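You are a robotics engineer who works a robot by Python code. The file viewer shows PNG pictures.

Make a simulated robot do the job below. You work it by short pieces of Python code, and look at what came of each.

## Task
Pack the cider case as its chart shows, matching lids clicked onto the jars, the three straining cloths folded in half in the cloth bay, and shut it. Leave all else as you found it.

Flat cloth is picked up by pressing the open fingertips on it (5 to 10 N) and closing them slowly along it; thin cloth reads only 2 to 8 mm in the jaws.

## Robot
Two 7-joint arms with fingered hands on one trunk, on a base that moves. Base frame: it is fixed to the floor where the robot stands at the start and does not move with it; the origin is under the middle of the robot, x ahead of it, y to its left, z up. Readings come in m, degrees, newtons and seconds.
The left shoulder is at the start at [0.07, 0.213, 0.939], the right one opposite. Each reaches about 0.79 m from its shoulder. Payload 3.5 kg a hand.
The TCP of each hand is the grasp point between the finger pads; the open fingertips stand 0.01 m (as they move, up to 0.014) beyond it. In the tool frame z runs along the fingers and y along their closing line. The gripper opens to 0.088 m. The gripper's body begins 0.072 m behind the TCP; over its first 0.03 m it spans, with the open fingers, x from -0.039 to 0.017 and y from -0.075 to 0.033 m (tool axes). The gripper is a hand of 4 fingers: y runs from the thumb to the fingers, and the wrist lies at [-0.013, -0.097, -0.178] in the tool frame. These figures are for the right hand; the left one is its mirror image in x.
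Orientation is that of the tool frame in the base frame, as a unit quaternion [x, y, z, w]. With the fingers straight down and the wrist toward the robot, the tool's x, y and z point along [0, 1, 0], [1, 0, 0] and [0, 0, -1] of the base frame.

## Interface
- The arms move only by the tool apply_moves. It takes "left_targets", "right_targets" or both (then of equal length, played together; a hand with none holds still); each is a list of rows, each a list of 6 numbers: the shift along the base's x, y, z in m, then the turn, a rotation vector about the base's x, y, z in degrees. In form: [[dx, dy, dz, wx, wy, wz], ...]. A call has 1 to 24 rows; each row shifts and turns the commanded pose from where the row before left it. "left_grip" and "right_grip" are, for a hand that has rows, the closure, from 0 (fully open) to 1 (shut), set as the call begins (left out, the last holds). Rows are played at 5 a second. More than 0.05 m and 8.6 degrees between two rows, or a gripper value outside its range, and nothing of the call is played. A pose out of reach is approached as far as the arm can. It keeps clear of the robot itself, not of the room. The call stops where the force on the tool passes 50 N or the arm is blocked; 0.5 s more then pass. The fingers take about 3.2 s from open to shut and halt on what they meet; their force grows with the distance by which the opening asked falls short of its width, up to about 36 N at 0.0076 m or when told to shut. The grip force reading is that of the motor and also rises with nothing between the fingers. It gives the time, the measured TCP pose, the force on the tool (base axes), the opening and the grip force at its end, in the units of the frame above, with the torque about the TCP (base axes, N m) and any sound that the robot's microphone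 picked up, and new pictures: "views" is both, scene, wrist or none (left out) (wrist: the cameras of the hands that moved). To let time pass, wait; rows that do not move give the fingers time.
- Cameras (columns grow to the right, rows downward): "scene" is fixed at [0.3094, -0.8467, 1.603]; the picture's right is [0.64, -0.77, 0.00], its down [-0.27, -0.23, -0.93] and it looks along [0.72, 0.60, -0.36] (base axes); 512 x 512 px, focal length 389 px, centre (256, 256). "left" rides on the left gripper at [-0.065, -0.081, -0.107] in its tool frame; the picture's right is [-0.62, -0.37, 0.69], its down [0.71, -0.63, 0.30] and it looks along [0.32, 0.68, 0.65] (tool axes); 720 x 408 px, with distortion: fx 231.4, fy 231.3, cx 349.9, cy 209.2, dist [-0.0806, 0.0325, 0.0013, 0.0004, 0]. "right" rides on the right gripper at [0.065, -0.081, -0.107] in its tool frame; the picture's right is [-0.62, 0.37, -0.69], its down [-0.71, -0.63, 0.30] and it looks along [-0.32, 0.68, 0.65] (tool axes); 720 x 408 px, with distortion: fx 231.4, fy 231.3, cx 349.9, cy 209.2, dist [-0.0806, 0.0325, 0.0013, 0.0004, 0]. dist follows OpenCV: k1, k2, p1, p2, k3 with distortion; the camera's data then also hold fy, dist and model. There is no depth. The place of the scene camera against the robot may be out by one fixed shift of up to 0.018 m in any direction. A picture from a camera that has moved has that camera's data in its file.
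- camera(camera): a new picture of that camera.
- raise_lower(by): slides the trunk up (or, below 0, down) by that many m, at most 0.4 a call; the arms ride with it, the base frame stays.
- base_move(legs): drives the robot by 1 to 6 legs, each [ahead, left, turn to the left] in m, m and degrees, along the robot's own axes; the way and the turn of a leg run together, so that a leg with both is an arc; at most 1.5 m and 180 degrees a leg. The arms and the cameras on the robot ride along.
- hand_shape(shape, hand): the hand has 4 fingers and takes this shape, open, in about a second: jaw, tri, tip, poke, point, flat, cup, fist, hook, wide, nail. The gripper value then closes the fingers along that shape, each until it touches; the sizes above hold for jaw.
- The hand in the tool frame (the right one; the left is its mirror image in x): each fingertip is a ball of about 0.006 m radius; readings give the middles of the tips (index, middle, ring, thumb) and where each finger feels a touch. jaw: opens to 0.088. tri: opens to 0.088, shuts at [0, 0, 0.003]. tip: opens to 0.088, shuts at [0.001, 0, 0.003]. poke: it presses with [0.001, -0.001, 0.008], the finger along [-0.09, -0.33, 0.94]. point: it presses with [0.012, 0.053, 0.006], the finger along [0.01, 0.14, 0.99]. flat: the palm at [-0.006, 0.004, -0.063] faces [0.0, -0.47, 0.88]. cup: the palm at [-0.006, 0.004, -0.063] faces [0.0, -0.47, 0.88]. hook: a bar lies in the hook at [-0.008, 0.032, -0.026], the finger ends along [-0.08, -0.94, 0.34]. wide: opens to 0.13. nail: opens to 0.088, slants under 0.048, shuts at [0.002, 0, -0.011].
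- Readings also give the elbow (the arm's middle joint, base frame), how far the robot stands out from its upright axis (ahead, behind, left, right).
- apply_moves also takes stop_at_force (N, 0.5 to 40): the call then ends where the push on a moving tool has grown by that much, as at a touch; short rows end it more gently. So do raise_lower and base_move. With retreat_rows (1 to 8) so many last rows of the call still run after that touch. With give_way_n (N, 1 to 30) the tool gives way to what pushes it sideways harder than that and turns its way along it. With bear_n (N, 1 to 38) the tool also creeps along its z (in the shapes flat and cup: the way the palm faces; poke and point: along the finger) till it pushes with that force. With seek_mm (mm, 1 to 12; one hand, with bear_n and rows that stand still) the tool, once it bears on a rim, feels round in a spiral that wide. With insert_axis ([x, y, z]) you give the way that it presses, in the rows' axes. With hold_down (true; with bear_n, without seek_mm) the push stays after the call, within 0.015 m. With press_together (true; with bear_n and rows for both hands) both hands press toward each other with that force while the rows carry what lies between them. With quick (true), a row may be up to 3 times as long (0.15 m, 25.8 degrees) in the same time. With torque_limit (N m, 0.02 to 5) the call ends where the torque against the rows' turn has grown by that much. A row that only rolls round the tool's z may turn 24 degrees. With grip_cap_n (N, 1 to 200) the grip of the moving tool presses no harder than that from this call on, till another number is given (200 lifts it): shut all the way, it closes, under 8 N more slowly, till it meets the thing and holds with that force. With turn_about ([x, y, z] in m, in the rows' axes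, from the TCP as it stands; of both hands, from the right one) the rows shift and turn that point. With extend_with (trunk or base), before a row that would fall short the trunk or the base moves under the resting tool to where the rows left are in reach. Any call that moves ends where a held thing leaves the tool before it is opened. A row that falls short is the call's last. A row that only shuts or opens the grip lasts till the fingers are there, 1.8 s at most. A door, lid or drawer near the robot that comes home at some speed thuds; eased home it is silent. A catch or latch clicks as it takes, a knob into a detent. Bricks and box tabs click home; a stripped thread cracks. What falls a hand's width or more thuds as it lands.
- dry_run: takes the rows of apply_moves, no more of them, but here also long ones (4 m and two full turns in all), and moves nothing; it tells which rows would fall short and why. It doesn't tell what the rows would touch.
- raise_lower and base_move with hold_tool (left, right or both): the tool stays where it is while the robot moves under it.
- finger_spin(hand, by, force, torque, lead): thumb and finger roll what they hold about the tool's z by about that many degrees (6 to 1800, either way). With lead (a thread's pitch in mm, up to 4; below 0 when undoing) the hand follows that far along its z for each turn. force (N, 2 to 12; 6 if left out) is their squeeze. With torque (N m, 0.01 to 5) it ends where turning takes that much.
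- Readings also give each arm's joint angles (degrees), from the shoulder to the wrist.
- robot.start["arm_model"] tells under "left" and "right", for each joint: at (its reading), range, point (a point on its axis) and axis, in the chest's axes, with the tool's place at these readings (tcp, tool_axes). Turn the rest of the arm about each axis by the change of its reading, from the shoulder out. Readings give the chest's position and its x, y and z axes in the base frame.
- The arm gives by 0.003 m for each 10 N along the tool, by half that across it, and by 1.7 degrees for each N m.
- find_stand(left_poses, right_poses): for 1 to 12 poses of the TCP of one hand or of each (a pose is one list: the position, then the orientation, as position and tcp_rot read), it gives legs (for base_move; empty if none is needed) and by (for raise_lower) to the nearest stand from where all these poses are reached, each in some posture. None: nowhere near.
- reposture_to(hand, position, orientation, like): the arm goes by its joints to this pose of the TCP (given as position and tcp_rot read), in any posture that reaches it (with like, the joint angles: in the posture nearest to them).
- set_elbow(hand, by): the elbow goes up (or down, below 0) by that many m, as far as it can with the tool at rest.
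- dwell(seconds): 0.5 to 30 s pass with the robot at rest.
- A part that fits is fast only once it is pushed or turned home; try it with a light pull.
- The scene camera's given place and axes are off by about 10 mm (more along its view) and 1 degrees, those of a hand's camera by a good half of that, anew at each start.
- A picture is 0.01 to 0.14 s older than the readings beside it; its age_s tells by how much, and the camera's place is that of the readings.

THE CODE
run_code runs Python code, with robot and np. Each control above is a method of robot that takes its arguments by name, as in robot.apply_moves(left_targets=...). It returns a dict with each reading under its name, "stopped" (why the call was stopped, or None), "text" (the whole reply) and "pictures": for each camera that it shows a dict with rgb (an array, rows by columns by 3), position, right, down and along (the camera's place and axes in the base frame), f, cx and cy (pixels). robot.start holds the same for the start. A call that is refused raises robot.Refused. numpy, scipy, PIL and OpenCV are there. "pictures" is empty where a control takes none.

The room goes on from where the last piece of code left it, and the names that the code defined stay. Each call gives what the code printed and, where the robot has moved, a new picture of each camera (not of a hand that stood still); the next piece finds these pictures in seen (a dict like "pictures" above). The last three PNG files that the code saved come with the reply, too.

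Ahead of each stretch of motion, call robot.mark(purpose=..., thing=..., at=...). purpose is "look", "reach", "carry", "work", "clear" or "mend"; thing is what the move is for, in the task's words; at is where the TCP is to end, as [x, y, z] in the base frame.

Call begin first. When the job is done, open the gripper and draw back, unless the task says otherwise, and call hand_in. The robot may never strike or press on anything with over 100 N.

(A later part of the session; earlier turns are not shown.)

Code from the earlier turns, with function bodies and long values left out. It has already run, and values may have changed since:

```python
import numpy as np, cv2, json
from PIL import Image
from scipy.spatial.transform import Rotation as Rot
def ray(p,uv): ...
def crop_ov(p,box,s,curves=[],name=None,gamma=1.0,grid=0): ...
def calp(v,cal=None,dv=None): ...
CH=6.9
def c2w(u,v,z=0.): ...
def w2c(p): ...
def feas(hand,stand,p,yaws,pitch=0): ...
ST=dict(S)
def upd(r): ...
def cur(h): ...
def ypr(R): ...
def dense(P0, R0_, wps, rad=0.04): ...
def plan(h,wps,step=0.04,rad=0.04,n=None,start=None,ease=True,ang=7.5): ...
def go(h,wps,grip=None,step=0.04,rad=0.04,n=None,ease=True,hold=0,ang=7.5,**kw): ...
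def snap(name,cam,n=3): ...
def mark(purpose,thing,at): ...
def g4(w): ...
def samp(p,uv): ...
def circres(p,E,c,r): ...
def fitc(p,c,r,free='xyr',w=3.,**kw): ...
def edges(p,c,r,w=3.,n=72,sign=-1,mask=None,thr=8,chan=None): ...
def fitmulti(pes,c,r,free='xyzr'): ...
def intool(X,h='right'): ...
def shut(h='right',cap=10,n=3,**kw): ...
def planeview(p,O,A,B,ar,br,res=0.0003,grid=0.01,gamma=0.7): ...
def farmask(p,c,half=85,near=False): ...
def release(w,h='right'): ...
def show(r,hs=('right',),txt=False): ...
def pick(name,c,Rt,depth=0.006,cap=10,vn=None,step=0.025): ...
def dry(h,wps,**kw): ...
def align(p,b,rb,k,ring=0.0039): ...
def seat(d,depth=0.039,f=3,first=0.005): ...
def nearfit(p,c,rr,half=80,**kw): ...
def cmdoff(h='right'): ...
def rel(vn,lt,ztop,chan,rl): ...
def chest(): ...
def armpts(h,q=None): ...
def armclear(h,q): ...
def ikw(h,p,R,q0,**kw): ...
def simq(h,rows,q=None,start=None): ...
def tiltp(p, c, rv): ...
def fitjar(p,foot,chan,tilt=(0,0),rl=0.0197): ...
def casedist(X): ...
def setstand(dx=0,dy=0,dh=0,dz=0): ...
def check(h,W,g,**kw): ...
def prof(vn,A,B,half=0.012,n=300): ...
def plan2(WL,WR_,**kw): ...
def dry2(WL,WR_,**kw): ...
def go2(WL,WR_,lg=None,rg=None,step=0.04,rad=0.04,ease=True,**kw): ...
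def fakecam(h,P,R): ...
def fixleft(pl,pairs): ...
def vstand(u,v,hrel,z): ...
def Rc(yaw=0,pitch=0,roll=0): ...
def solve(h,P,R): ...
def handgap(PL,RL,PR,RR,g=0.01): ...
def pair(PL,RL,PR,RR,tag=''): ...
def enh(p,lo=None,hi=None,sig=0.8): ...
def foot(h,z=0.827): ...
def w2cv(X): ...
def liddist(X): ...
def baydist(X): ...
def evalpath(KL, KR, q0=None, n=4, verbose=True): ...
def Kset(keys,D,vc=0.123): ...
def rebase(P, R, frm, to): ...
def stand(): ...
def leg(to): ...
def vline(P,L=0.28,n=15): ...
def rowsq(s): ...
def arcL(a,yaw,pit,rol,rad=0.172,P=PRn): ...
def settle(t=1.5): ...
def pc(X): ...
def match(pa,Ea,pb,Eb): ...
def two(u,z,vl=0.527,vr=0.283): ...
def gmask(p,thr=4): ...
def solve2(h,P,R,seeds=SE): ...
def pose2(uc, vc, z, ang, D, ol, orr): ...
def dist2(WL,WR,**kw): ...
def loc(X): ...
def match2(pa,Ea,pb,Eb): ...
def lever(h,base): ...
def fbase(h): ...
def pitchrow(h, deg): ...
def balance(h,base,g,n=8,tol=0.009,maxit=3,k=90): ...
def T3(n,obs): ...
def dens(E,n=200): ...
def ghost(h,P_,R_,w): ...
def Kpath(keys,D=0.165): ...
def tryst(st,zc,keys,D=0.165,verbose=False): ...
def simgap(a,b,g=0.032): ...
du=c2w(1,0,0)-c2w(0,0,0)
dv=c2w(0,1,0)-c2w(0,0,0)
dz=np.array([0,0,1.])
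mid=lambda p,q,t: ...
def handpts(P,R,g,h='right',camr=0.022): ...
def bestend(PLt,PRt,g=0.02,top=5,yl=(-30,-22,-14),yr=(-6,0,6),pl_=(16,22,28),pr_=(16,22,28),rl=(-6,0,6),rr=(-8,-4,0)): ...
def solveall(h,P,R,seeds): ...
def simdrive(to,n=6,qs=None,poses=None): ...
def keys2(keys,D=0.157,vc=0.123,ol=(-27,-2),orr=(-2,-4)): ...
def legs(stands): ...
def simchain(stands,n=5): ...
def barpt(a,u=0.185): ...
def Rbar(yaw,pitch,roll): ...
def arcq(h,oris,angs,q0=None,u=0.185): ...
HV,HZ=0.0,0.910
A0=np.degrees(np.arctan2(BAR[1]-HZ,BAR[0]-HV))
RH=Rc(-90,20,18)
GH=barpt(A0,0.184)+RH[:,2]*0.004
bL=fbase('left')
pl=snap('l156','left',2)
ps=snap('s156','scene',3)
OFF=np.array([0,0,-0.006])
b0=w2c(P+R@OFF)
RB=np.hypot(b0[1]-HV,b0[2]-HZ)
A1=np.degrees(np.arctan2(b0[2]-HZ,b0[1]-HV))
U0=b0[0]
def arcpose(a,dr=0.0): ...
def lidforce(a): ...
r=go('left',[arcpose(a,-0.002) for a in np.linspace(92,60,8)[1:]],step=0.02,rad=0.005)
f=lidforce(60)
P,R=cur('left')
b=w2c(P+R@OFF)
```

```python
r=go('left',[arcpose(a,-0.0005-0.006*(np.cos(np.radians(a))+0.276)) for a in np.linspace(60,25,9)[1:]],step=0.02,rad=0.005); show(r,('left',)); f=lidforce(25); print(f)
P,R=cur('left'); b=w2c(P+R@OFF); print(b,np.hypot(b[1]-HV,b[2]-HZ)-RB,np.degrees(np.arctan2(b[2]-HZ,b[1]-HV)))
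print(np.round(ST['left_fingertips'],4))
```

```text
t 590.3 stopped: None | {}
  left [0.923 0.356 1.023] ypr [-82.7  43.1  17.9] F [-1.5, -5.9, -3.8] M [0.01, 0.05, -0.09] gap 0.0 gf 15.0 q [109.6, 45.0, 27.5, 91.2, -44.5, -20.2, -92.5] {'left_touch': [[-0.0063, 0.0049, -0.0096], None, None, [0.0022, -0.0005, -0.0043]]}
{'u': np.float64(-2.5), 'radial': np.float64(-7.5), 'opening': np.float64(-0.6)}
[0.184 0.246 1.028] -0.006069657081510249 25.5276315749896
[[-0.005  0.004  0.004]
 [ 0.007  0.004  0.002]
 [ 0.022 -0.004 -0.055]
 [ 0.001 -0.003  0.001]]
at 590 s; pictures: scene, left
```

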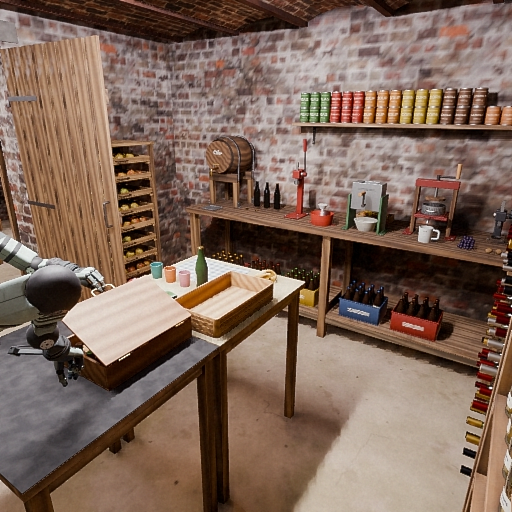

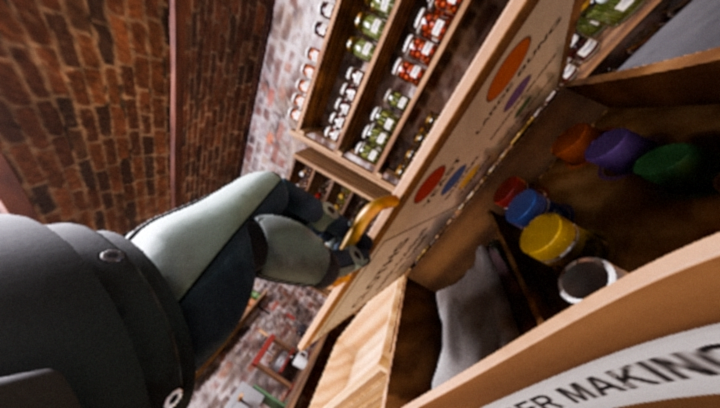

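```python
r=go('left',[arcpose(a,-0.009) for a in np.linspace(25,5.5,6)[1:]],step=0.016,rad=0.005); show(r,('left',)); f=lidforce(5.5); print(f)
if not r['stopped'] and abs(f['radial'])<11:
    r=go('left',[arcpose(a,-0.0095) for a in (3,0.5,-1.5)],step=0.004,rad=0.002,ease=False,stop_at_force=6); show(r,('left',)); print(lidforce(0))
P,R=cur('left'); b=w2c(P+R@OFF); print(b,np.hypot(b[1]-HV,b[2]-HZ)-RB,np.degrees(np.arctan2(b[2]-HZ,b[1]-HV)))
print(np.round(ST['left_fingertips'],4))
pl=snap('l157','left',2); pr=snap('r157','right',2)
Image.fromarray(cv2.resize(pl['rgb'],None,fx=1.6,fy=1.6,interpolation=cv2.INTER_CUBIC)).save('a.png')
crop_ov(pr,(250,0,560,260),3.5,name='b.png',gamma=0.8);
```

```text
t 592.1 stopped: None | {}
  left [0.922 0.381 0.933] ypr [-83.3  48.2  18.5] F [5.0, -4.4, -1.4] M [0.01, 0.15, -0.09] gap 0.0 gf 14.3 q [85.2, 43.1, 35.0, 73.1, -59.5, -25.5, -91.9] {'left_touch': [[-0.0106, 0.0043, -0.0124], None, None, [0.0003, -0.0019, -0.0057]]}
{'u': np.float64(4.1), 'radial': np.float64(-5.9), 'opening': np.float64(-0.7)}
t 594.4 stopped: stopped in row 9 (left hand): the force on the tool changed by as much as was asked; the commanded pose now lies on the row's line, as far along as the tool got | {}
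  left [0.919 0.379 0.905] ypr [-82.8  49.7  17.3] F [4.1, -1.6, -1.8] M [0.02, 0.13, -0.09] gap 0.0 gf 15.4 q [77.2, 40.8, 38.8, 65.8, -63.2, -27.3, -89.6] {'left_touch': [[-0.0086, 0.0041, -0.0162], None, None, [0.0001, -0.0021, -0.006]]}
{'u': np.float64(3.6), 'radial': np.float64(-3.0), 'opening': np.float64(-1.7)}
[0.183 0.27  0.909] -0.009326543394099551 -0.19023110417310304
[[-0.009  0.003  0.003]
 [ 0.01   0.     0.001]
 [ 0.022 -0.004 -0.055]
 [ 0.     0.     0.001]]
at 594 s; pictures: scene, left, a.png, b.png
```

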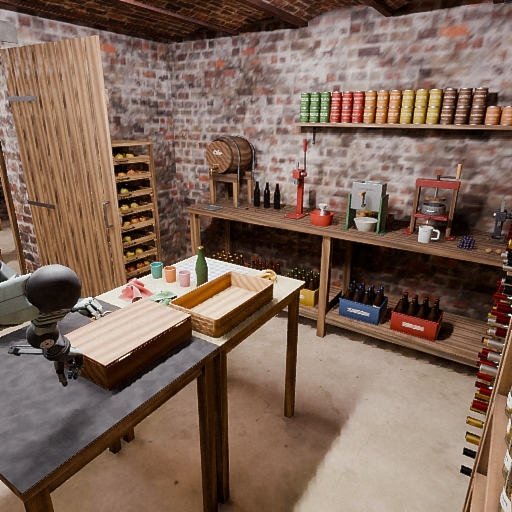

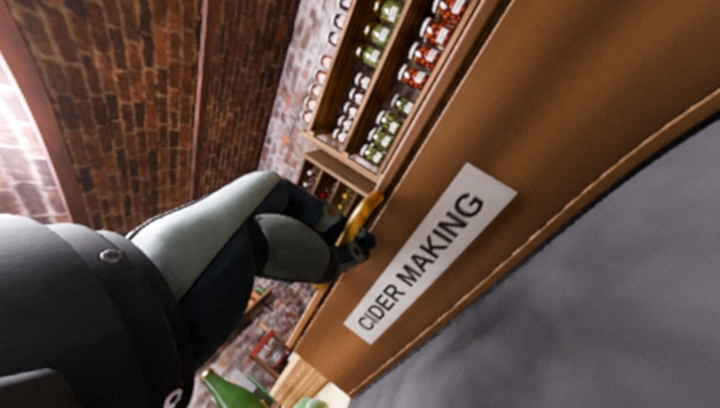

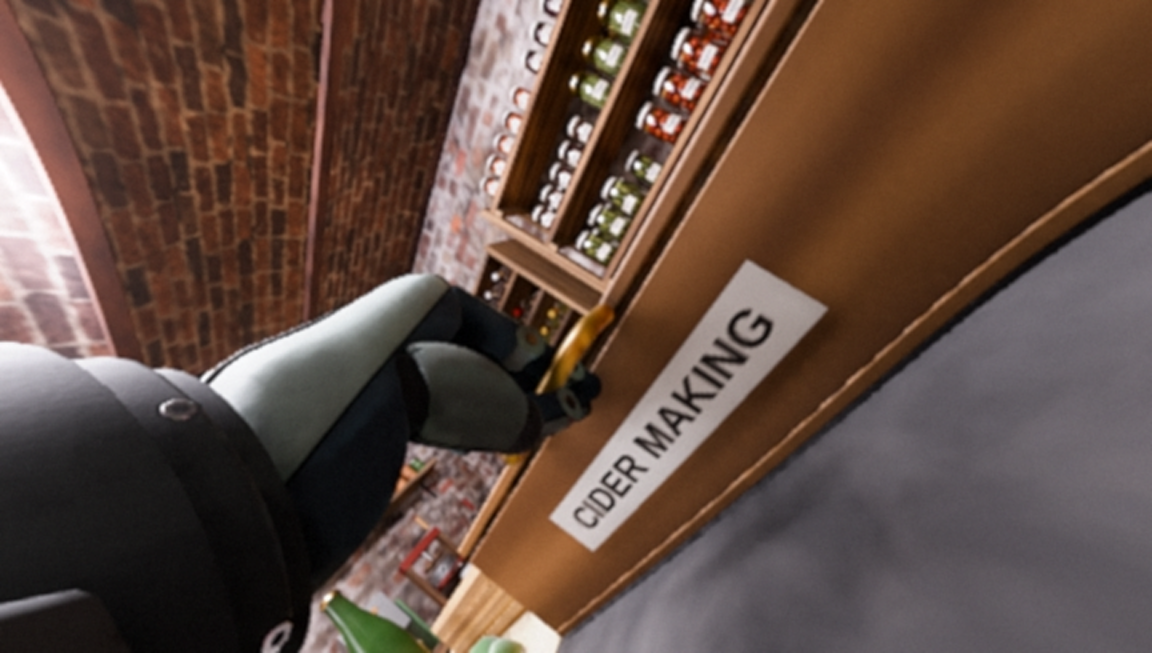

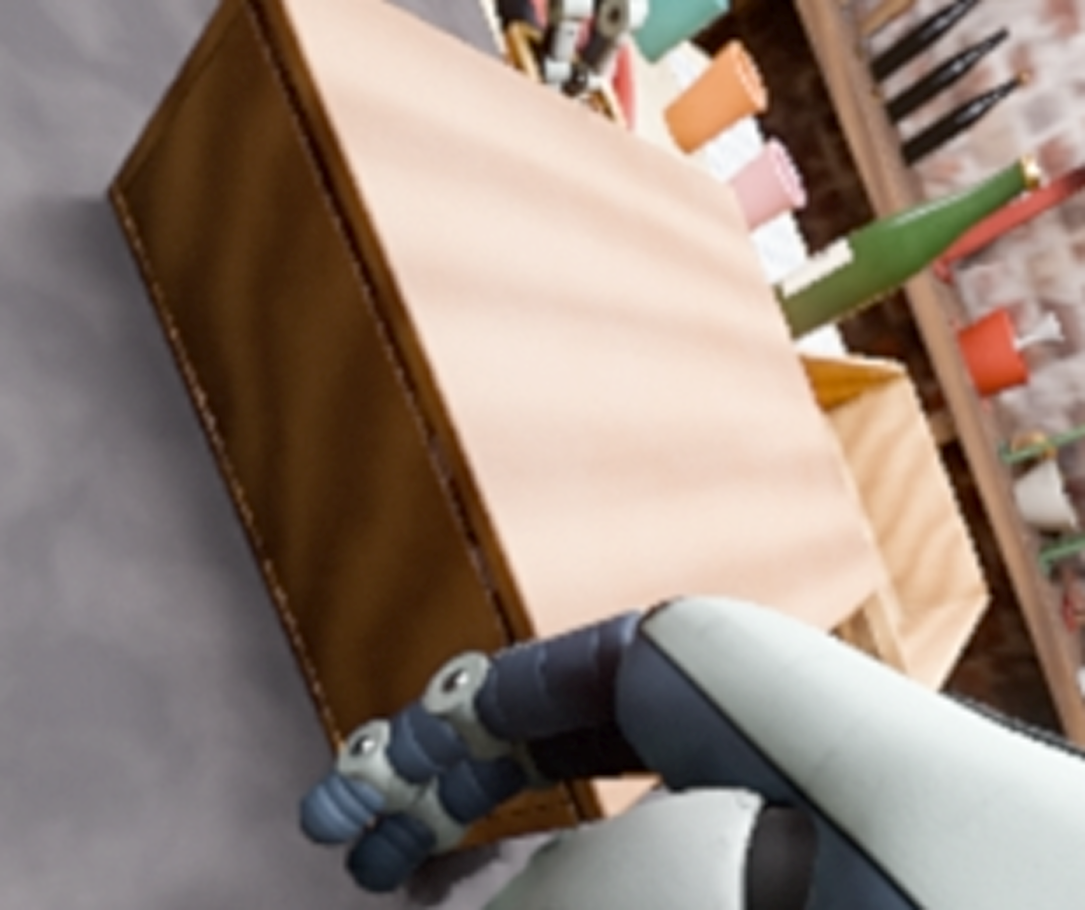

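```python
import inspect
from PIL import Image
for c in ('scene','left','right'):
    p = robot.camera(camera=c)
    pic = p['pictures'][c]
    im = Image.fromarray(pic['rgb'])
    im = im.resize((im.width*2, im.height*2), Image.LANCZOS)
    im.save(f'now_{c}.png')
print(p['text'][:3000])
```

```text
taken
at 594 s; pictures: now_scene.png, now_left.png, now_right.png
```

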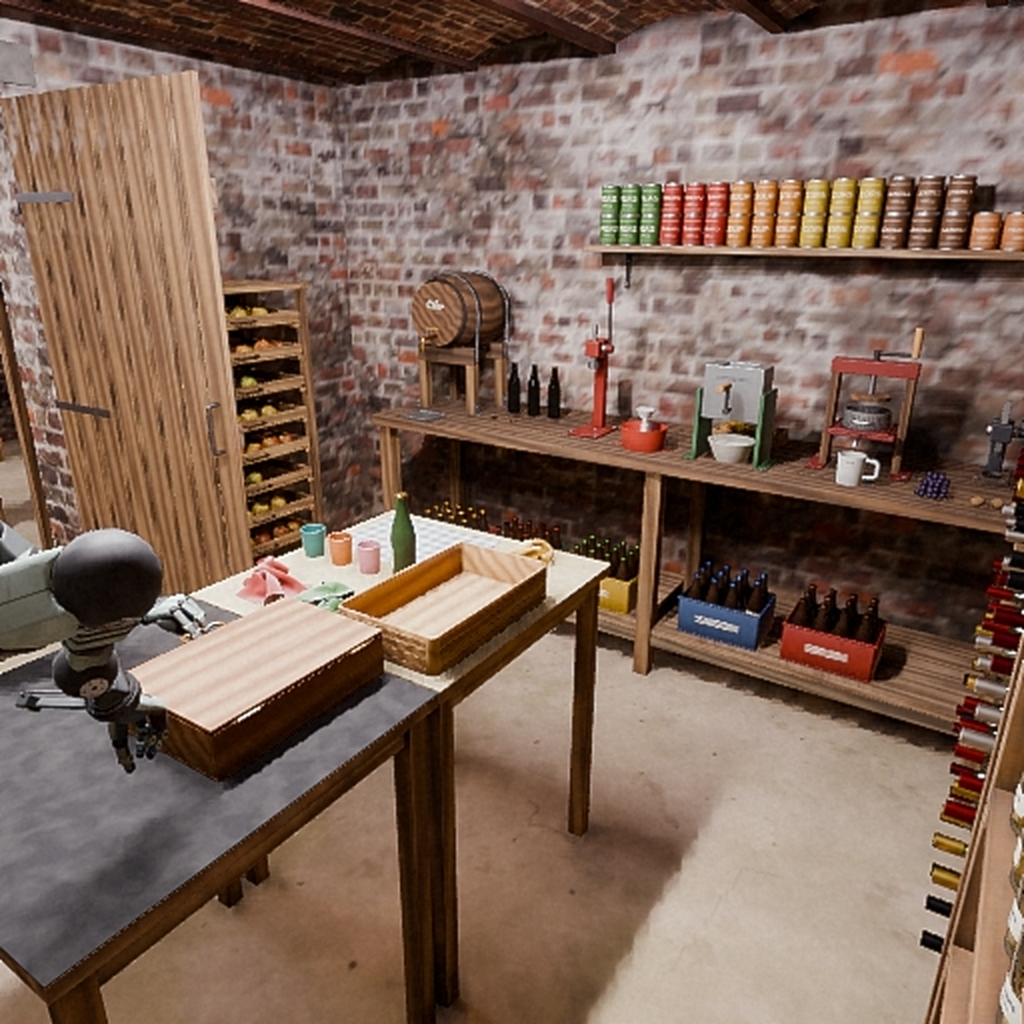

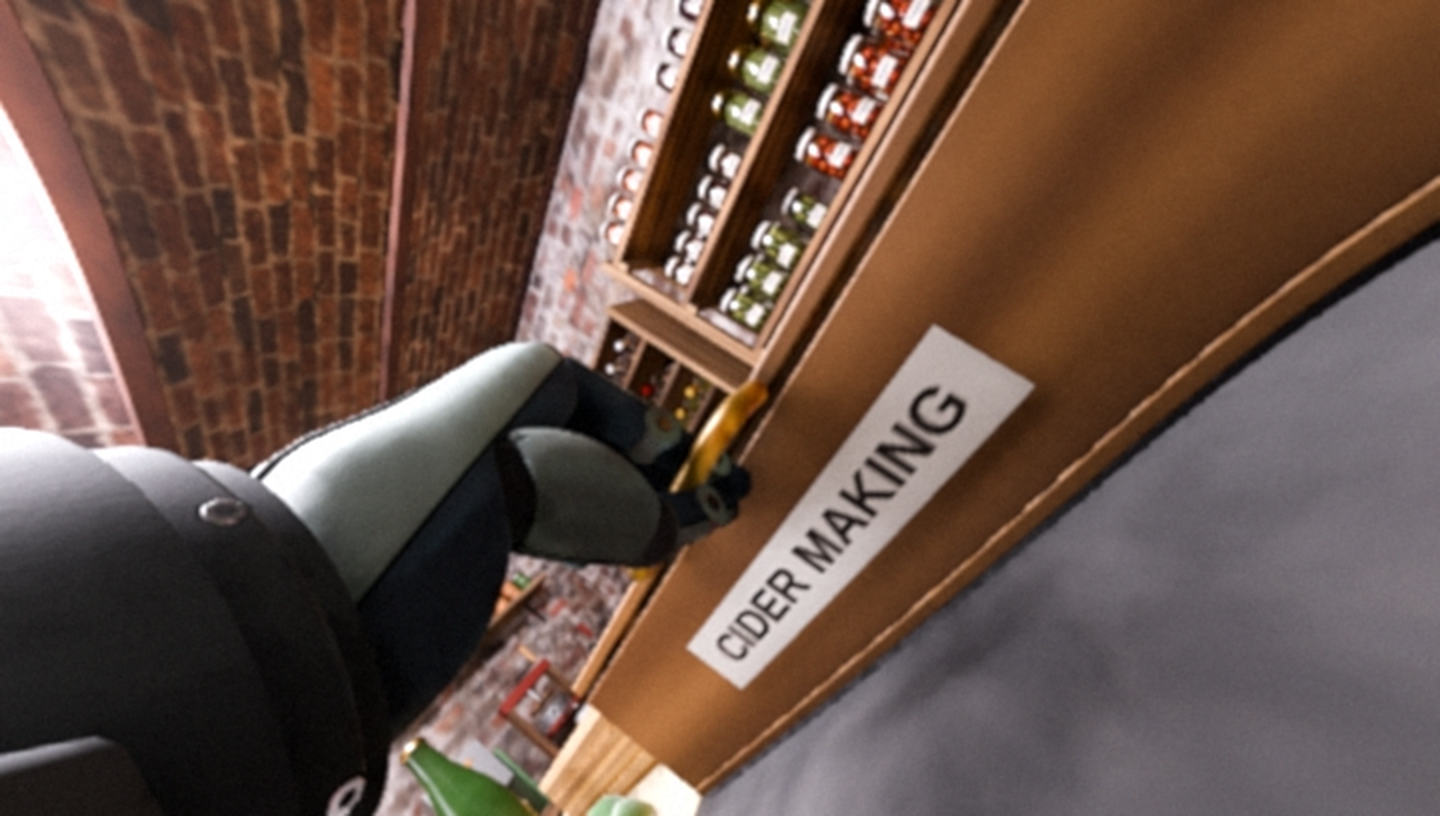

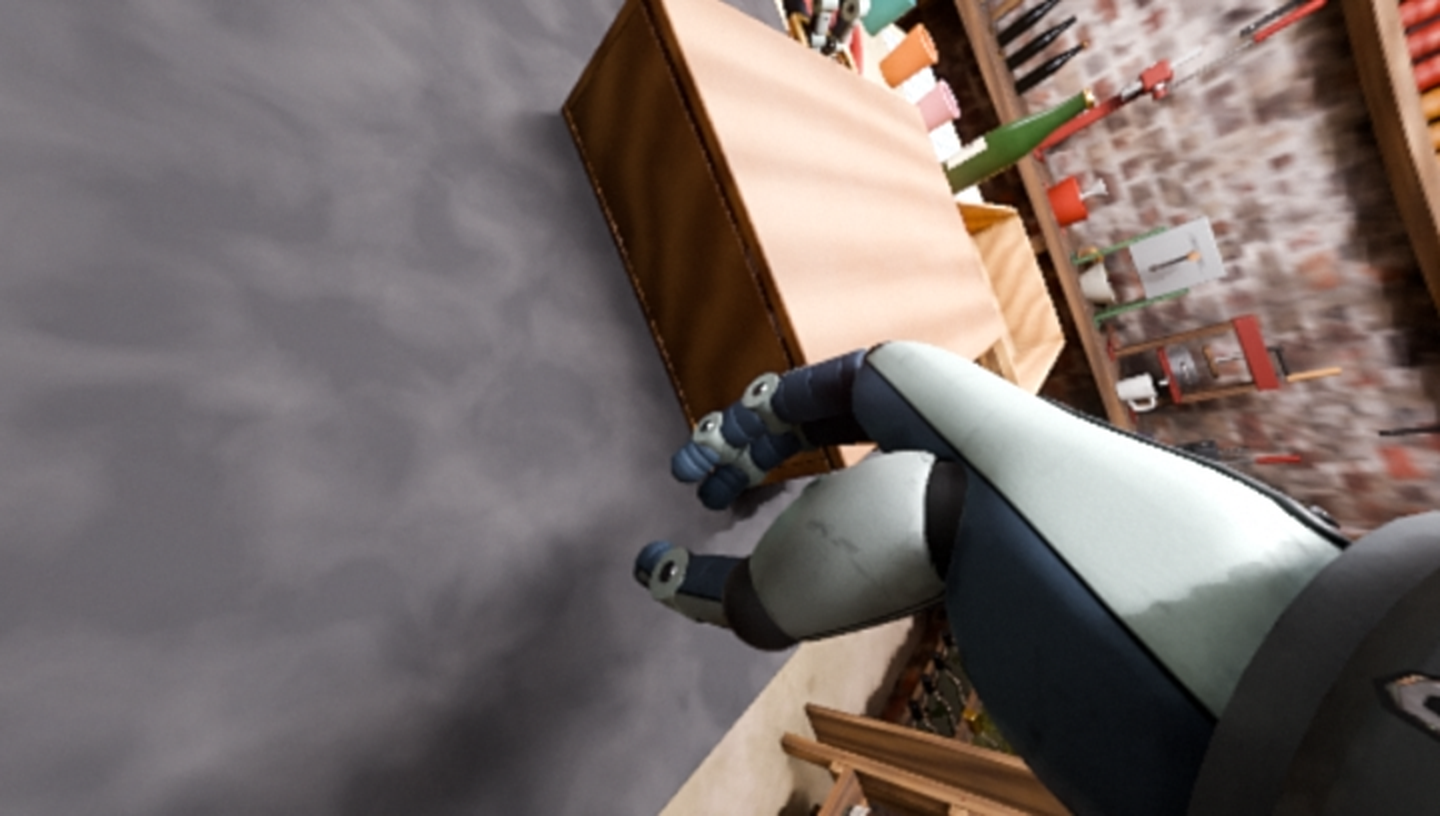

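```python
pl = snap('l158','left',4); pr_ = snap('r158','right',4)
print(pc(cur('left')[0]) if 'pc' in globals() else w2c(cur('left')[0]))
print('left cam', w2c(np.array(pl['position'])), 'right cam', w2c(np.array(pr_['position'])))
crop_ov(pl,(360,0,560,200),5,name='a.png',gamma=0.6,grid=20)
crop_ov(pl,(270,170,420,408),4,name='b.png',gamma=0.6,grid=20)
crop_ov(pr_,(270,0,450,250),4,name='c.png',gamma=0.55,grid=20)
print({k:ST[k] for k in ST if k.startswith('left_')})
print(lidforce(0), bL)
```

```text
[0.185 0.265 0.905]
left cam [0.089 0.383 0.898] right cam [-0.181  0.056  1.033]
{'left_position': [0.9188, 0.3785, 0.9054], 'left_tcp_rot': [0.891, 0.119, 0.162, 0.406], 'left_ft_force': [4.1, -1.6, -1.8], 'left_moment': [0.02, 0.13, -0.09], 'left_finger_gap': 0.0, 'left_finger_force': 15.4, 'left_shape': 'tri', 'left_fingertips': [[-0.009, 0.0027, 0.0032], [0.0097, 0.0001, 0.0006], [0.0223, -0.004, -0.055], [0.0003, 0.0, 0.0011]], 'left_joint angles': [77.2, 40.8, 38.8, 65.8, -63.2, -27.3, -89.6], 'left_elbow': [0.669, 0.6419, 1.1228], 'left_mean force': [0.04, 0.52, -0.12], 'left_touch': [[-0.0086, 0.0041, -0.0162], None, None, [0.0001, -0.0021, -0.006]]}
{'u': np.float64(3.6), 'radial': np.float64(-3.0), 'opening': np.float64(-1.7)} (array([ 0.2,  0.9, -0.1]), array([-0.07,  0.  , -0.04]))
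at 594 s; pictures: a.png, b.png, c.png
```

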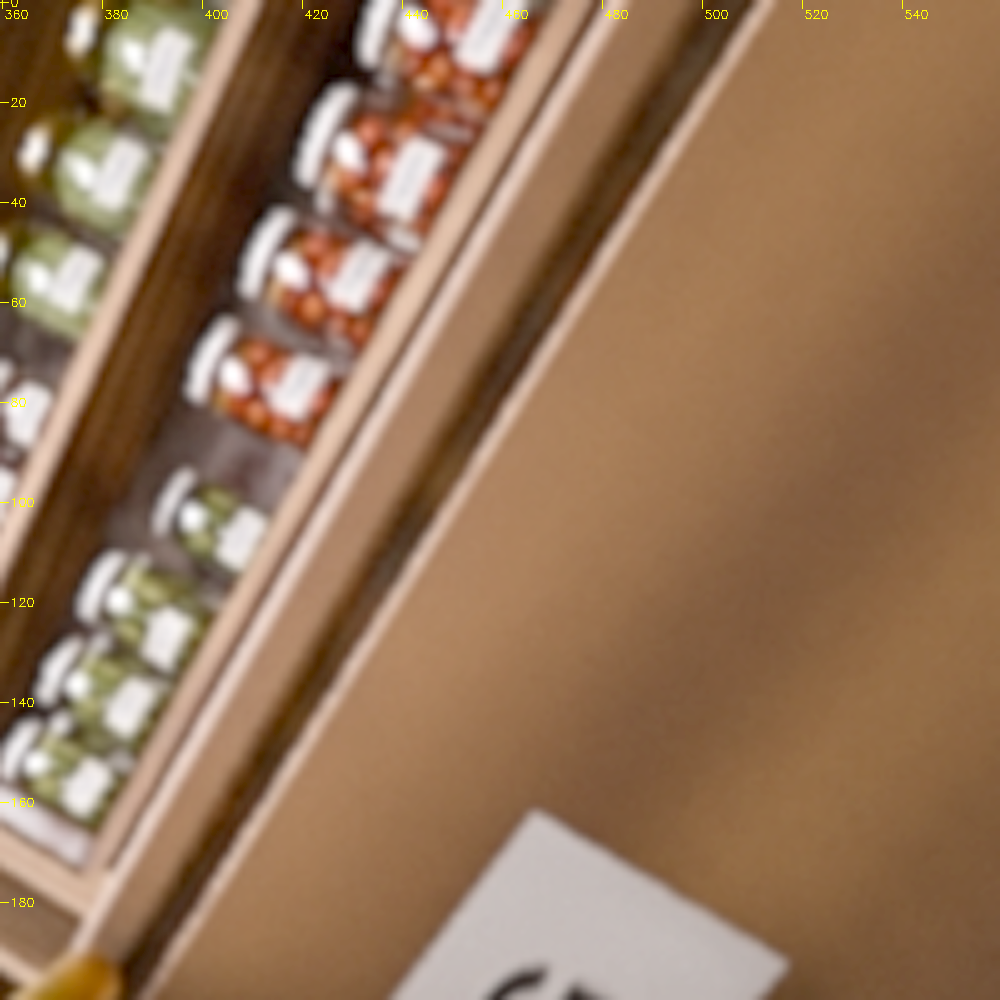

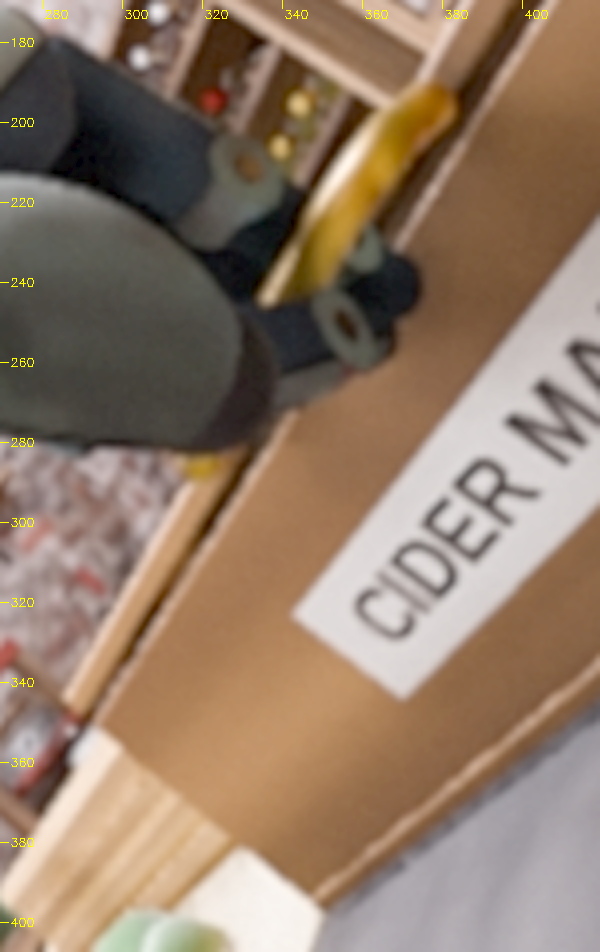

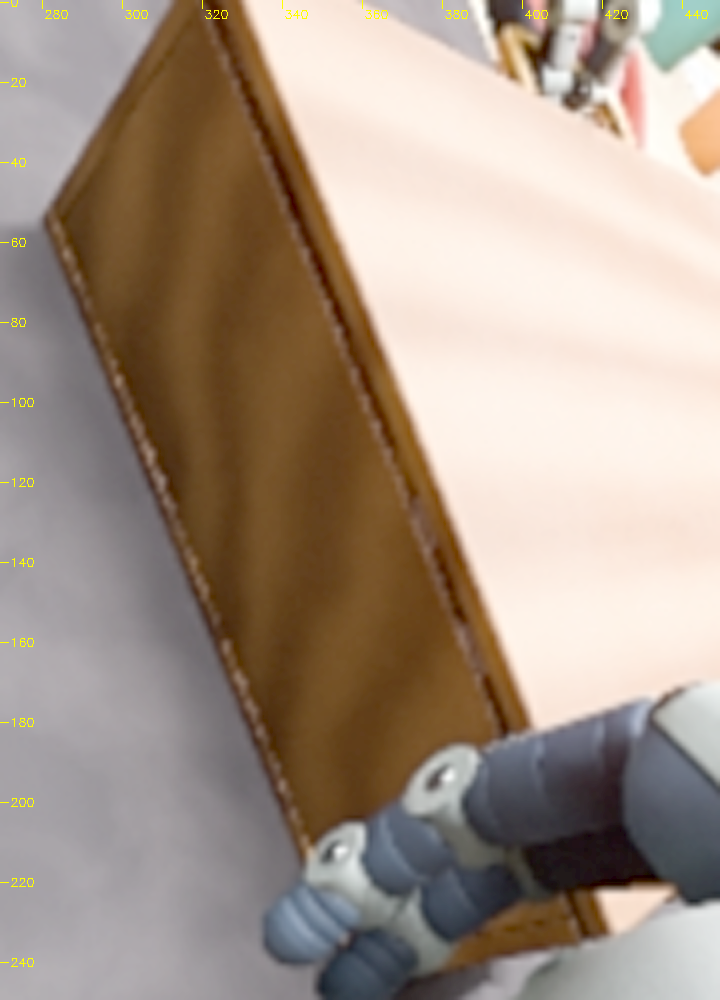

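```python
P,R=cur('left')
mark('work','case lid',P+np.array([0,0,-0.005]))
r=upd(robot.apply_moves(left_targets=[[0,0,-0.002,0,0,0]]*5, stop_at_force=9))
show(r,('left',)); print(r['text'][:900])
print(w2c(cur('left')[0]), lidforce(0), ST['left_touch'])
pl2 = snap('l159','left',4); pr2 = snap('r159','right',4)
crop_ov(pl2,(360,0,560,200),5,name='a.png',gamma=0.6,grid=20)
crop_ov(pr2,(270,0,450,250),4,name='c.png',gamma=0.55,grid=20)
```

```text
t 596.3 stopped: stopped in row 5 (left hand): the force on the tool changed by as much as was asked; the commanded pose now lies on the row's line, as far along as the tool got | {}
  left [0.919 0.378 0.903] ypr [-82.9  50.   17.6] F [1.7, -0.9, -2.4] M [-0.01, 0.08, -0.07] gap 0.0 gf 14.9 q [76.1, 40.4, 39.4, 64.7, -63.9, -27.2, -89.4] {'left_touch': [[-0.009, 0.0051, -0.0176], None, None, [-0.0013, -0.0025, -0.016]]}
time: 596.3
left_position: [0.919, 0.378, 0.9028]
left_tcp_rot: [0.89, 0.12, 0.164, 0.408]
left_ft_force: [1.7, -0.9, -2.4]
left_moment: [-0.01, 0.08, -0.07]
left_finger_gap: 0.0
left_finger_force: 14.9
left_shape: tri
left_fingertips: [[-0.0097, 0.003, 0.0041], [0.009, -0.0004, 0.0004], [0.0223, -0.004, -0.055], [-0.0006, 0.0011, 0.0009]]
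left_touch: [[-0.009, 0.0051, -0.0176], -, -, [-0.0013, -0.0025, -0.016]]
left_joint angles: [76.1, 40.4, 39.4, 64.7, -63.9, -27.2, -89.4]
left_elbow: [0.669, 0.64, 1.1182]
right_position: [0.6693, 0.1059, 0.9197]
right_tcp_rot: [0.486, 0.872, -0.046, -0.027]
right_ft_force: [-0.5, -0.3, 0.3]
right_moment: [0.03, -0.05, -0.01]
right_finger_gap: 0.0227
right_finger_force: 0.0
right_shape: tri
right_fingertips: [[0.0068, 0.0161, 0.0032], [-0.0074, 0.0169, 0.0031], [-0.0208, -0.006, -0.0471], [-0.0001, -0.0172, 0.0027]]
right_joint angles: [123.1, 45.7, 3
[0.185 0.265 0.903] {'u': np.float64(1.3), 'radial': np.float64(-2.0), 'opening': np.float64(-2.3)} [[-0.009, 0.0051, -0.0176], None, None, [-0.0013, -0.0025, -0.016]]
at 596 s; pictures: scene, a.png, c.png
```

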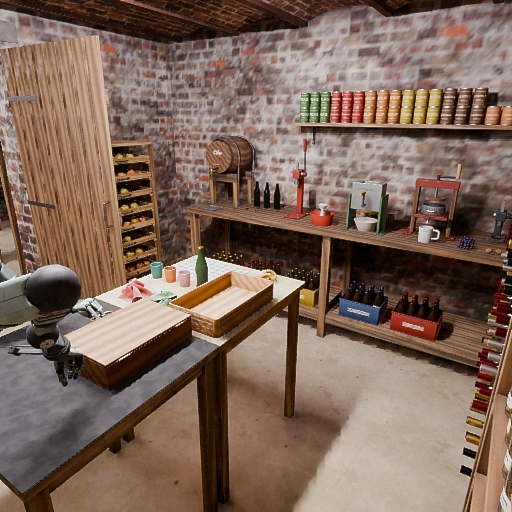

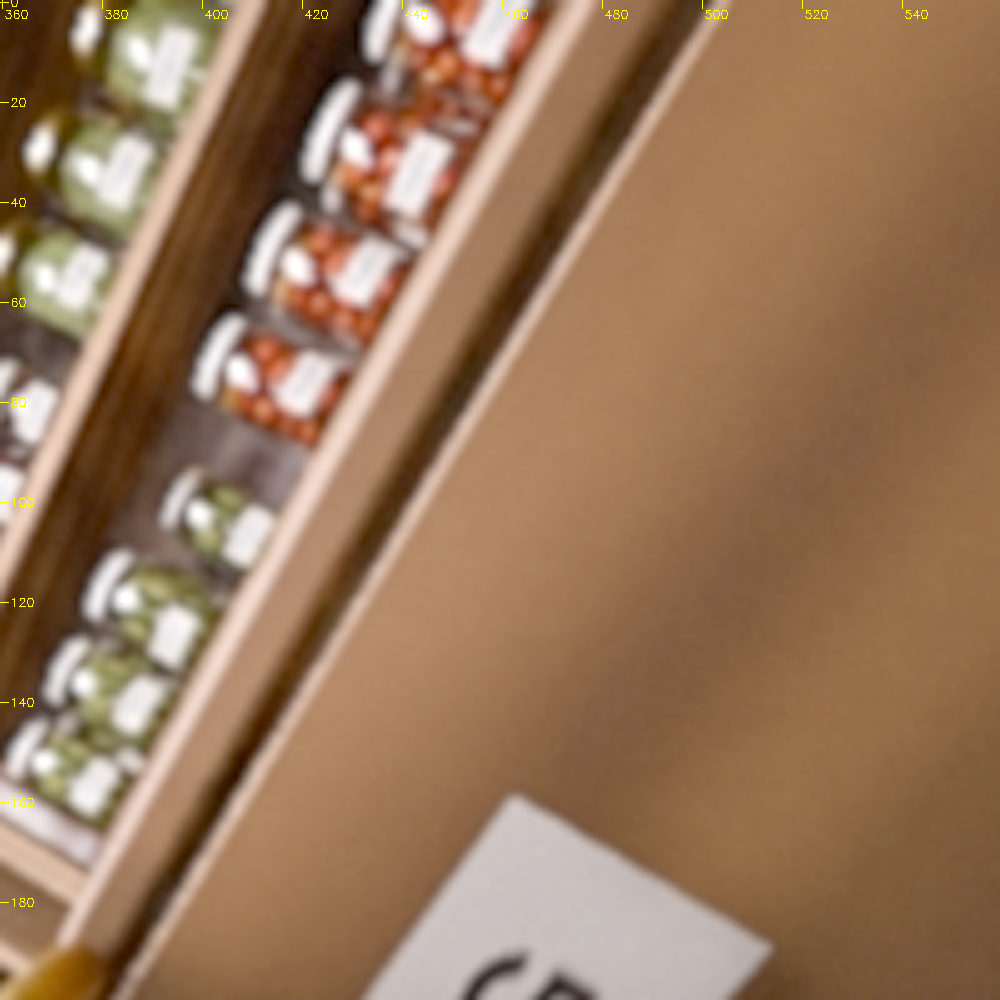

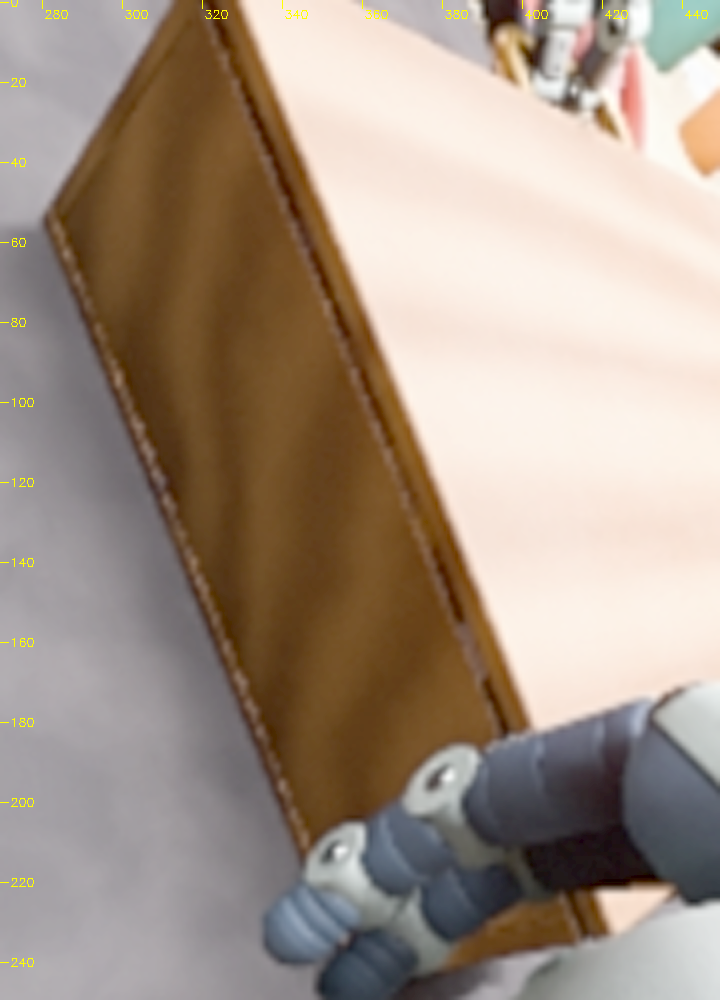

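```python
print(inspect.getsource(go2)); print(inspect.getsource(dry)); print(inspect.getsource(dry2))
P,R=cur('left'); zt=R[:,2] if isinstance(R,np.ndarray) else R.as_matrix()[:,2]
print(type(R), zt)
# seam heights on the side u=0, from the right camera
def onplane(p,uv,p0,n):
    o,v=ray(p,uv); return o+v*np.dot(p0-o,n)/np.dot(v,n)
for nm,pts in dict(lid_top=[(332,10),(366,80),(401,178),(420,230)],wall_top=[(323,10),(353,80),(393,178),(413,230)],bottom=[(283,56),(320,150),(344,210)]).items():
    print(nm,[np.round(w2c(onplane(pr2,q,c2w(0,0,0.9),du)),4)[1:] for q in pts])
print(pc(cur('right')[0]), ST['right_joint angles'], ST['right_elbow'])
print([ (j['range']) for j in robot.start['arm_model']['left']['joints']] if 'joints' in robot.start['arm_model']['left'] else robot.start['arm_model']['left'])
```

```text
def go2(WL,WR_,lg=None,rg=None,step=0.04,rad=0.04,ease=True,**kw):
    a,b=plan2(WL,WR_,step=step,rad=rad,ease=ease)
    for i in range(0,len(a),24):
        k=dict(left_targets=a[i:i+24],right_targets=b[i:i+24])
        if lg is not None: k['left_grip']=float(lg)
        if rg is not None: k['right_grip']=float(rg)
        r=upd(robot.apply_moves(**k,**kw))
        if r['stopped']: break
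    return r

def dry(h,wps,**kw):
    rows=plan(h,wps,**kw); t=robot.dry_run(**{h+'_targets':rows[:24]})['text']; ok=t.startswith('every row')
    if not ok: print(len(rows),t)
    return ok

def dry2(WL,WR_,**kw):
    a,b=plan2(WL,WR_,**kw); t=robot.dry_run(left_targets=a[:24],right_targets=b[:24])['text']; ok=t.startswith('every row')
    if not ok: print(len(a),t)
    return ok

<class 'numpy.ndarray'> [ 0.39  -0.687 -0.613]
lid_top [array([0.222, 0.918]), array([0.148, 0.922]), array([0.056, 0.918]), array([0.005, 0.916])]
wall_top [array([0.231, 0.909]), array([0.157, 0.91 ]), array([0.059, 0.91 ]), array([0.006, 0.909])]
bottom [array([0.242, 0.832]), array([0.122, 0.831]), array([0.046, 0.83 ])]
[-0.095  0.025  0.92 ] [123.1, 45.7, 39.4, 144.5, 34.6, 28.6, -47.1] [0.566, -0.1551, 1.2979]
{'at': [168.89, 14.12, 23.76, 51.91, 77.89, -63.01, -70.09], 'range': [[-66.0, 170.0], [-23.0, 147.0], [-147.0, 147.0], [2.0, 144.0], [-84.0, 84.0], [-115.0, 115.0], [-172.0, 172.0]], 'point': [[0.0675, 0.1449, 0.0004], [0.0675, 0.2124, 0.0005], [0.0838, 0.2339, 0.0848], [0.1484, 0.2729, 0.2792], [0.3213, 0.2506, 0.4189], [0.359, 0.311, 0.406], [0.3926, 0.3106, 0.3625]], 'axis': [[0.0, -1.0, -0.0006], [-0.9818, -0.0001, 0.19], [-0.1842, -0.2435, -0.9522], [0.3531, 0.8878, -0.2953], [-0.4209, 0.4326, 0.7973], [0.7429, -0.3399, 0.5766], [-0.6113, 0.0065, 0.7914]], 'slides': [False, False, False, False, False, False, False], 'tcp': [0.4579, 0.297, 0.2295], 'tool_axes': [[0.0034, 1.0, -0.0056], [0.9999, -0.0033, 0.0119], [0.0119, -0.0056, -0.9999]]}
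at 596 s; pictures: none, as the robot has not moved
```

```python
P,R=cur('left'); zt=R[:,2]
P1=P-0.045*zt
P2=P-0.10*zt+np.array([0,0,0.06])
PR,RR=cur('right')
WLa=[(P1,R)]
print(dry('left',[(P1,R),(P2,R)]))
for d in ([0,0,0.10],-0.02*du+0.04*-dv+0.10*dz, -0.06*dv+0.10*dz, -0.1*dv+0.1*dz):
    print(np.round(d,3), dry('right',[(PR+np.array(d),RR)]))
mark('clear','case lid handle',P1)
r=release(0.026,'left'); show(r,('left',))
if not r['stopped'] and ST['left_finger_gap']>0.02:
    r=go('left',[(P1,R)],step=0.016); show(r,('left',))
pl3 = snap('l160','left',2)
crop_ov(pl3,(200,0,620,408),2,name='a.png',gamma=0.7,grid=40)
```

```text
True
4 right hand would fall short: row 1, 2, 3, 4 (row 1: joint 4 at its end (1 is at the shoulder); short by 0.015 m and 0.0 degrees; the last pose is in reach with the trunk moved by -0.1 m; with extend_with the robot looks for a place from which the rows are in reach)
right fingertips at the last pose, as now bent (base frame): [[0.68, 0.121, 1.014], [0.689, 0.109, 1.014], [0.681, 0.088, 1.066], [0.656, 0.098, 1.019]]
[0.  0.  0.1] False
4 right hand would fall short: row 1, 2, 3, 4 (row 1: joint 4 at its end (1 is at the shoulder); short by 0.018 m and 0.0 degrees; the last pose is in reach with the trunk moved by -0.1 m; with extend_with the robot looks for a place from which the rows are in reach)
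right fingertips at the last pose, as now bent (base frame): [[0.665, 0.079, 1.014], [0.673, 0.067, 1.014], [0.665, 0.046, 1.066], [0.641, 0.056, 1.019]]
[-0.015 -0.042  0.1  ] False
4 right hand would fall short: row 1, 2 (row 1: joint 4 at its end (1 is at the shoulder); short by 0.011 m and 0.0 degrees; another posture of the arm reaches the last pose; with extend_with the robot looks for a place from which the rows are in reach)
right fingertips at the last pose, as now bent (base frame): [[0.687, 0.062, 1.014], [0.696, 0.049, 1.014], [0.688, 0.029, 1.066], [0.663, 0.038, 1.019]]
[ 0.007 -0.06   0.1  ] False
5 right hand would fall short: row 2 (row 2: joint 4 at its end (1 is at the shoulder); short by 0.036 m and 0.0 degrees; another posture of the arm reaches the last pose; with extend_with the robot looks for a place from which the rows are in reach)
right fingertips at the last pose, as now bent (base frame): [[0.692, 0.022, 1.014], [0.701, 0.01, 1.014], [0.693, -0.011, 1.066], [0.668, -0.001, 1.019]]
[ 0.012 -0.099  0.1  ] False
t 598.4 stopped: None | {}
  left [0.918 0.384 0.901] ypr [-82.7  50.   17.5] F [-0.7, 10.6, -1.4] M [-0.1, 0.0, -0.26] gap 0.0302 gf 0.0 q [75.9, 40.6, 39.4, 64.4, -64.0, -27.5, -89.2] {'left_mean force': [0.03, 3.09, -1.23], 'left_touch': [[-0.0101, 0.0244, 0.0012], None, None, None]}
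t 600.5 stopped: None | {}
  left [0.901 0.401 0.93 ] ypr [-83.2  50.1  17.5] F [1.3, 0.8, 0.0] M [0.01, 0.05, -0.16] gap 0.0279 gf 0.0 q [84.0, 46.2, 33.5, 74.7, -63.8, -27.8, -91.6] {}
at 600 s; pictures: scene, left, a.png
```

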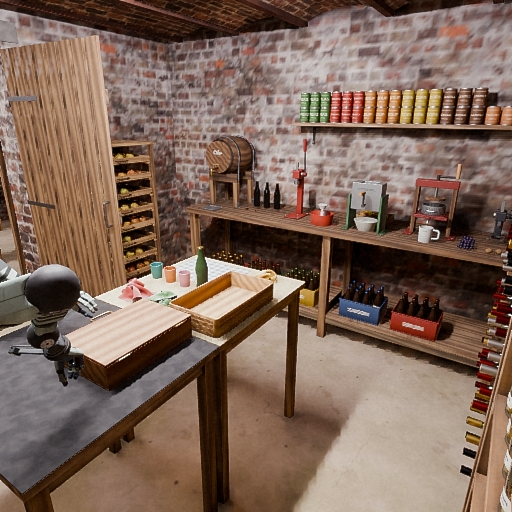

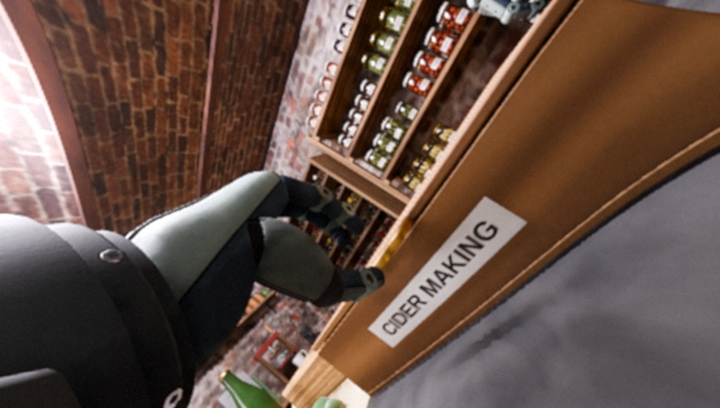

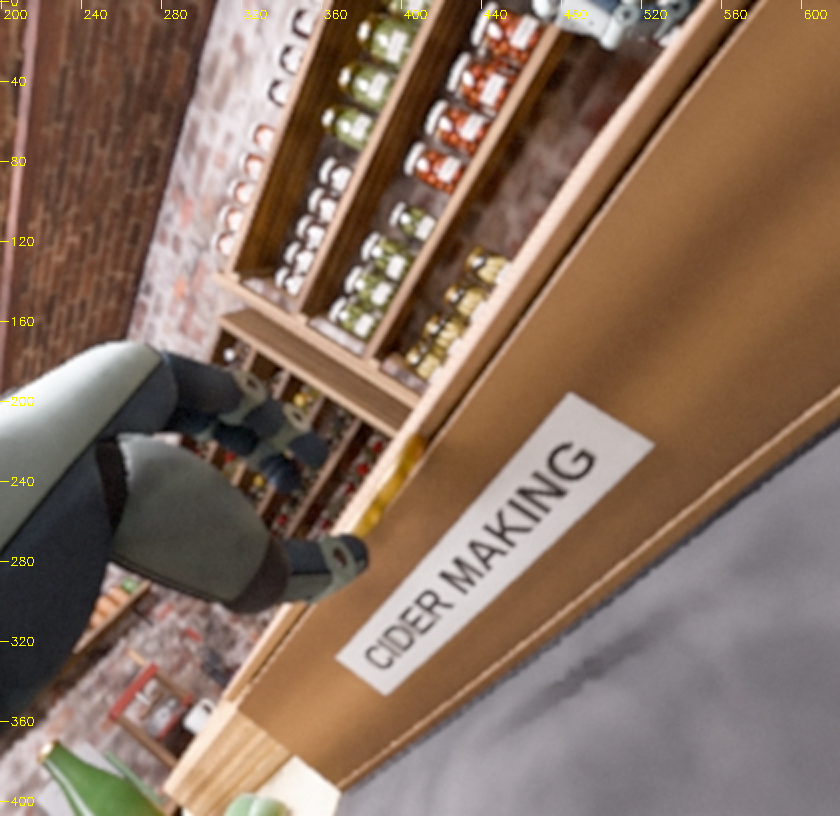

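```python
pr3 = snap('r160','right',4)
crop_ov(pr3,(270,0,450,250),4,name='c.png',gamma=0.55,grid=20)
print(pc(cur('left')[0]), pc(cur('right')[0]), ST['right_joint angles'])
P,R=cur('left'); PR,RR=cur('right')
PL2=P-0.06*R[:,2]+np.array([0,0,0.06])
print(dry('left',[(PL2,R)]))
for d,Rn in [(-0.05*dv+0.02*du+0.08*dz,Rc(25,10,0)),(-0.07*dv+0.09*dz,Rc(25,15,0)),(0.09*dz,Rc(25,20,0)),(-0.04*dv+0.09*dz,Rc(15,20,0)),(-0.04*dv+0.09*dz,Rc(25,30,0))]:
    print(np.round(d,3), dry('right',[(PR+d,Rn)]))
print(ST['right_position'], {k:ST[k] for k in ST if 'chest' in k or 'trunk' in k or 'stand' in k})
```

```text
[0.17 0.29 0.93] [-0.095  0.025  0.92 ] [122.9, 45.6, 39.4, 144.2, 34.4, 28.5, -47.3]
True
4 right hand would fall short: row 1, 2, 3, 4 (row 1: joint 4 at its end (1 is at the shoulder); short by 0.014 m and 2.0 degrees; the last pose is in reach with the trunk moved by -0.15 m; with extend_with the robot looks for a place from which the rows are in reach)
right fingertips at the last pose, as now bent (base frame): [[0.706, 0.074, 0.999], [0.715, 0.062, 0.999], [0.695, 0.034, 1.044], [0.682, 0.051, 0.994]]
[ 0.026 -0.047  0.08 ] False
4 right hand would fall short: row 1, 2, 3, 4 (row 1: joint 4 at its end (1 is at the shoulder); short by 0.019 m and 3.0 degrees; the last pose is in reach with the trunk moved by -0.2 m; with extend_with the robot looks for a place from which the rows are in reach)
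right fingertips at the last pose, as now bent (base frame): [[0.689, 0.052, 1.01], [0.697, 0.04, 1.011], [0.675, 0.01, 1.053], [0.665, 0.029, 1.003]]
[ 0.008 -0.069  0.09 ] False
5 right hand would fall short: row 1, 2, 3, 4, 5 (row 1: joint 4 at its end (1 is at the shoulder); short by 0.012 m and 3.0 degrees; the last pose is in reach with the trunk moved by -0.25 m; with extend_with the robot looks for a place from which the rows are in reach)
right fingertips at the last pose, as now bent (base frame): [[0.68, 0.121, 1.012], [0.689, 0.109, 1.012], [0.663, 0.078, 1.051], [0.657, 0.099, 1.001]]
[0.   0.   0.09] False
5 right hand would fall short: row 1, 2, 3, 4, 5 (row 1: joint 4 at its end (1 is at the shoulder); short by 0.013 m and 3.0 degrees; the last pose is in reach with the trunk moved by -0.25 m; with extend_with the robot looks for a place from which the rows are in reach)
right fingertips at the last pose, as now bent (base frame): [[0.687, 0.08, 1.012], [0.694, 0.066, 1.012], [0.663, 0.04, 1.051], [0.661, 0.062, 1.001]]
[ 0.005 -0.04   0.09 ] False
6 right hand would fall short: row 1, 2, 3, 4, 5, 6 (row 1: joint 4 at its end (1 is at the shoulder); short by 0.01 m and 4.0 degrees; the last pose is in reach with the trunk moved by -0.25 m; with extend_with the robot looks for a place from which the rows are in reach)
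right fingertips at the last pose, as now bent (base frame): [[0.684, 0.081, 1.015], [0.693, 0.069, 1.015], [0.662, 0.034, 1.047], [0.663, 0.06, 0.999]]
[ 0.005 -0.04   0.09 ] False
[0.6702, 0.1063, 0.9195] {'trunk travel left (down, up)': [-0.76, 0.08], 'stands out': [0.57, 0.26, 0.49, 0.48], 'chest position': [0.3432, 0.2791, 1.1967], 'chest axes': [[0.9956, -0.0932, -0.003], [0.0932, 0.9956, -0.0003], [0.003, 0.0001, 1.0]]}
at 600 s; pictures: scene, c.png
```

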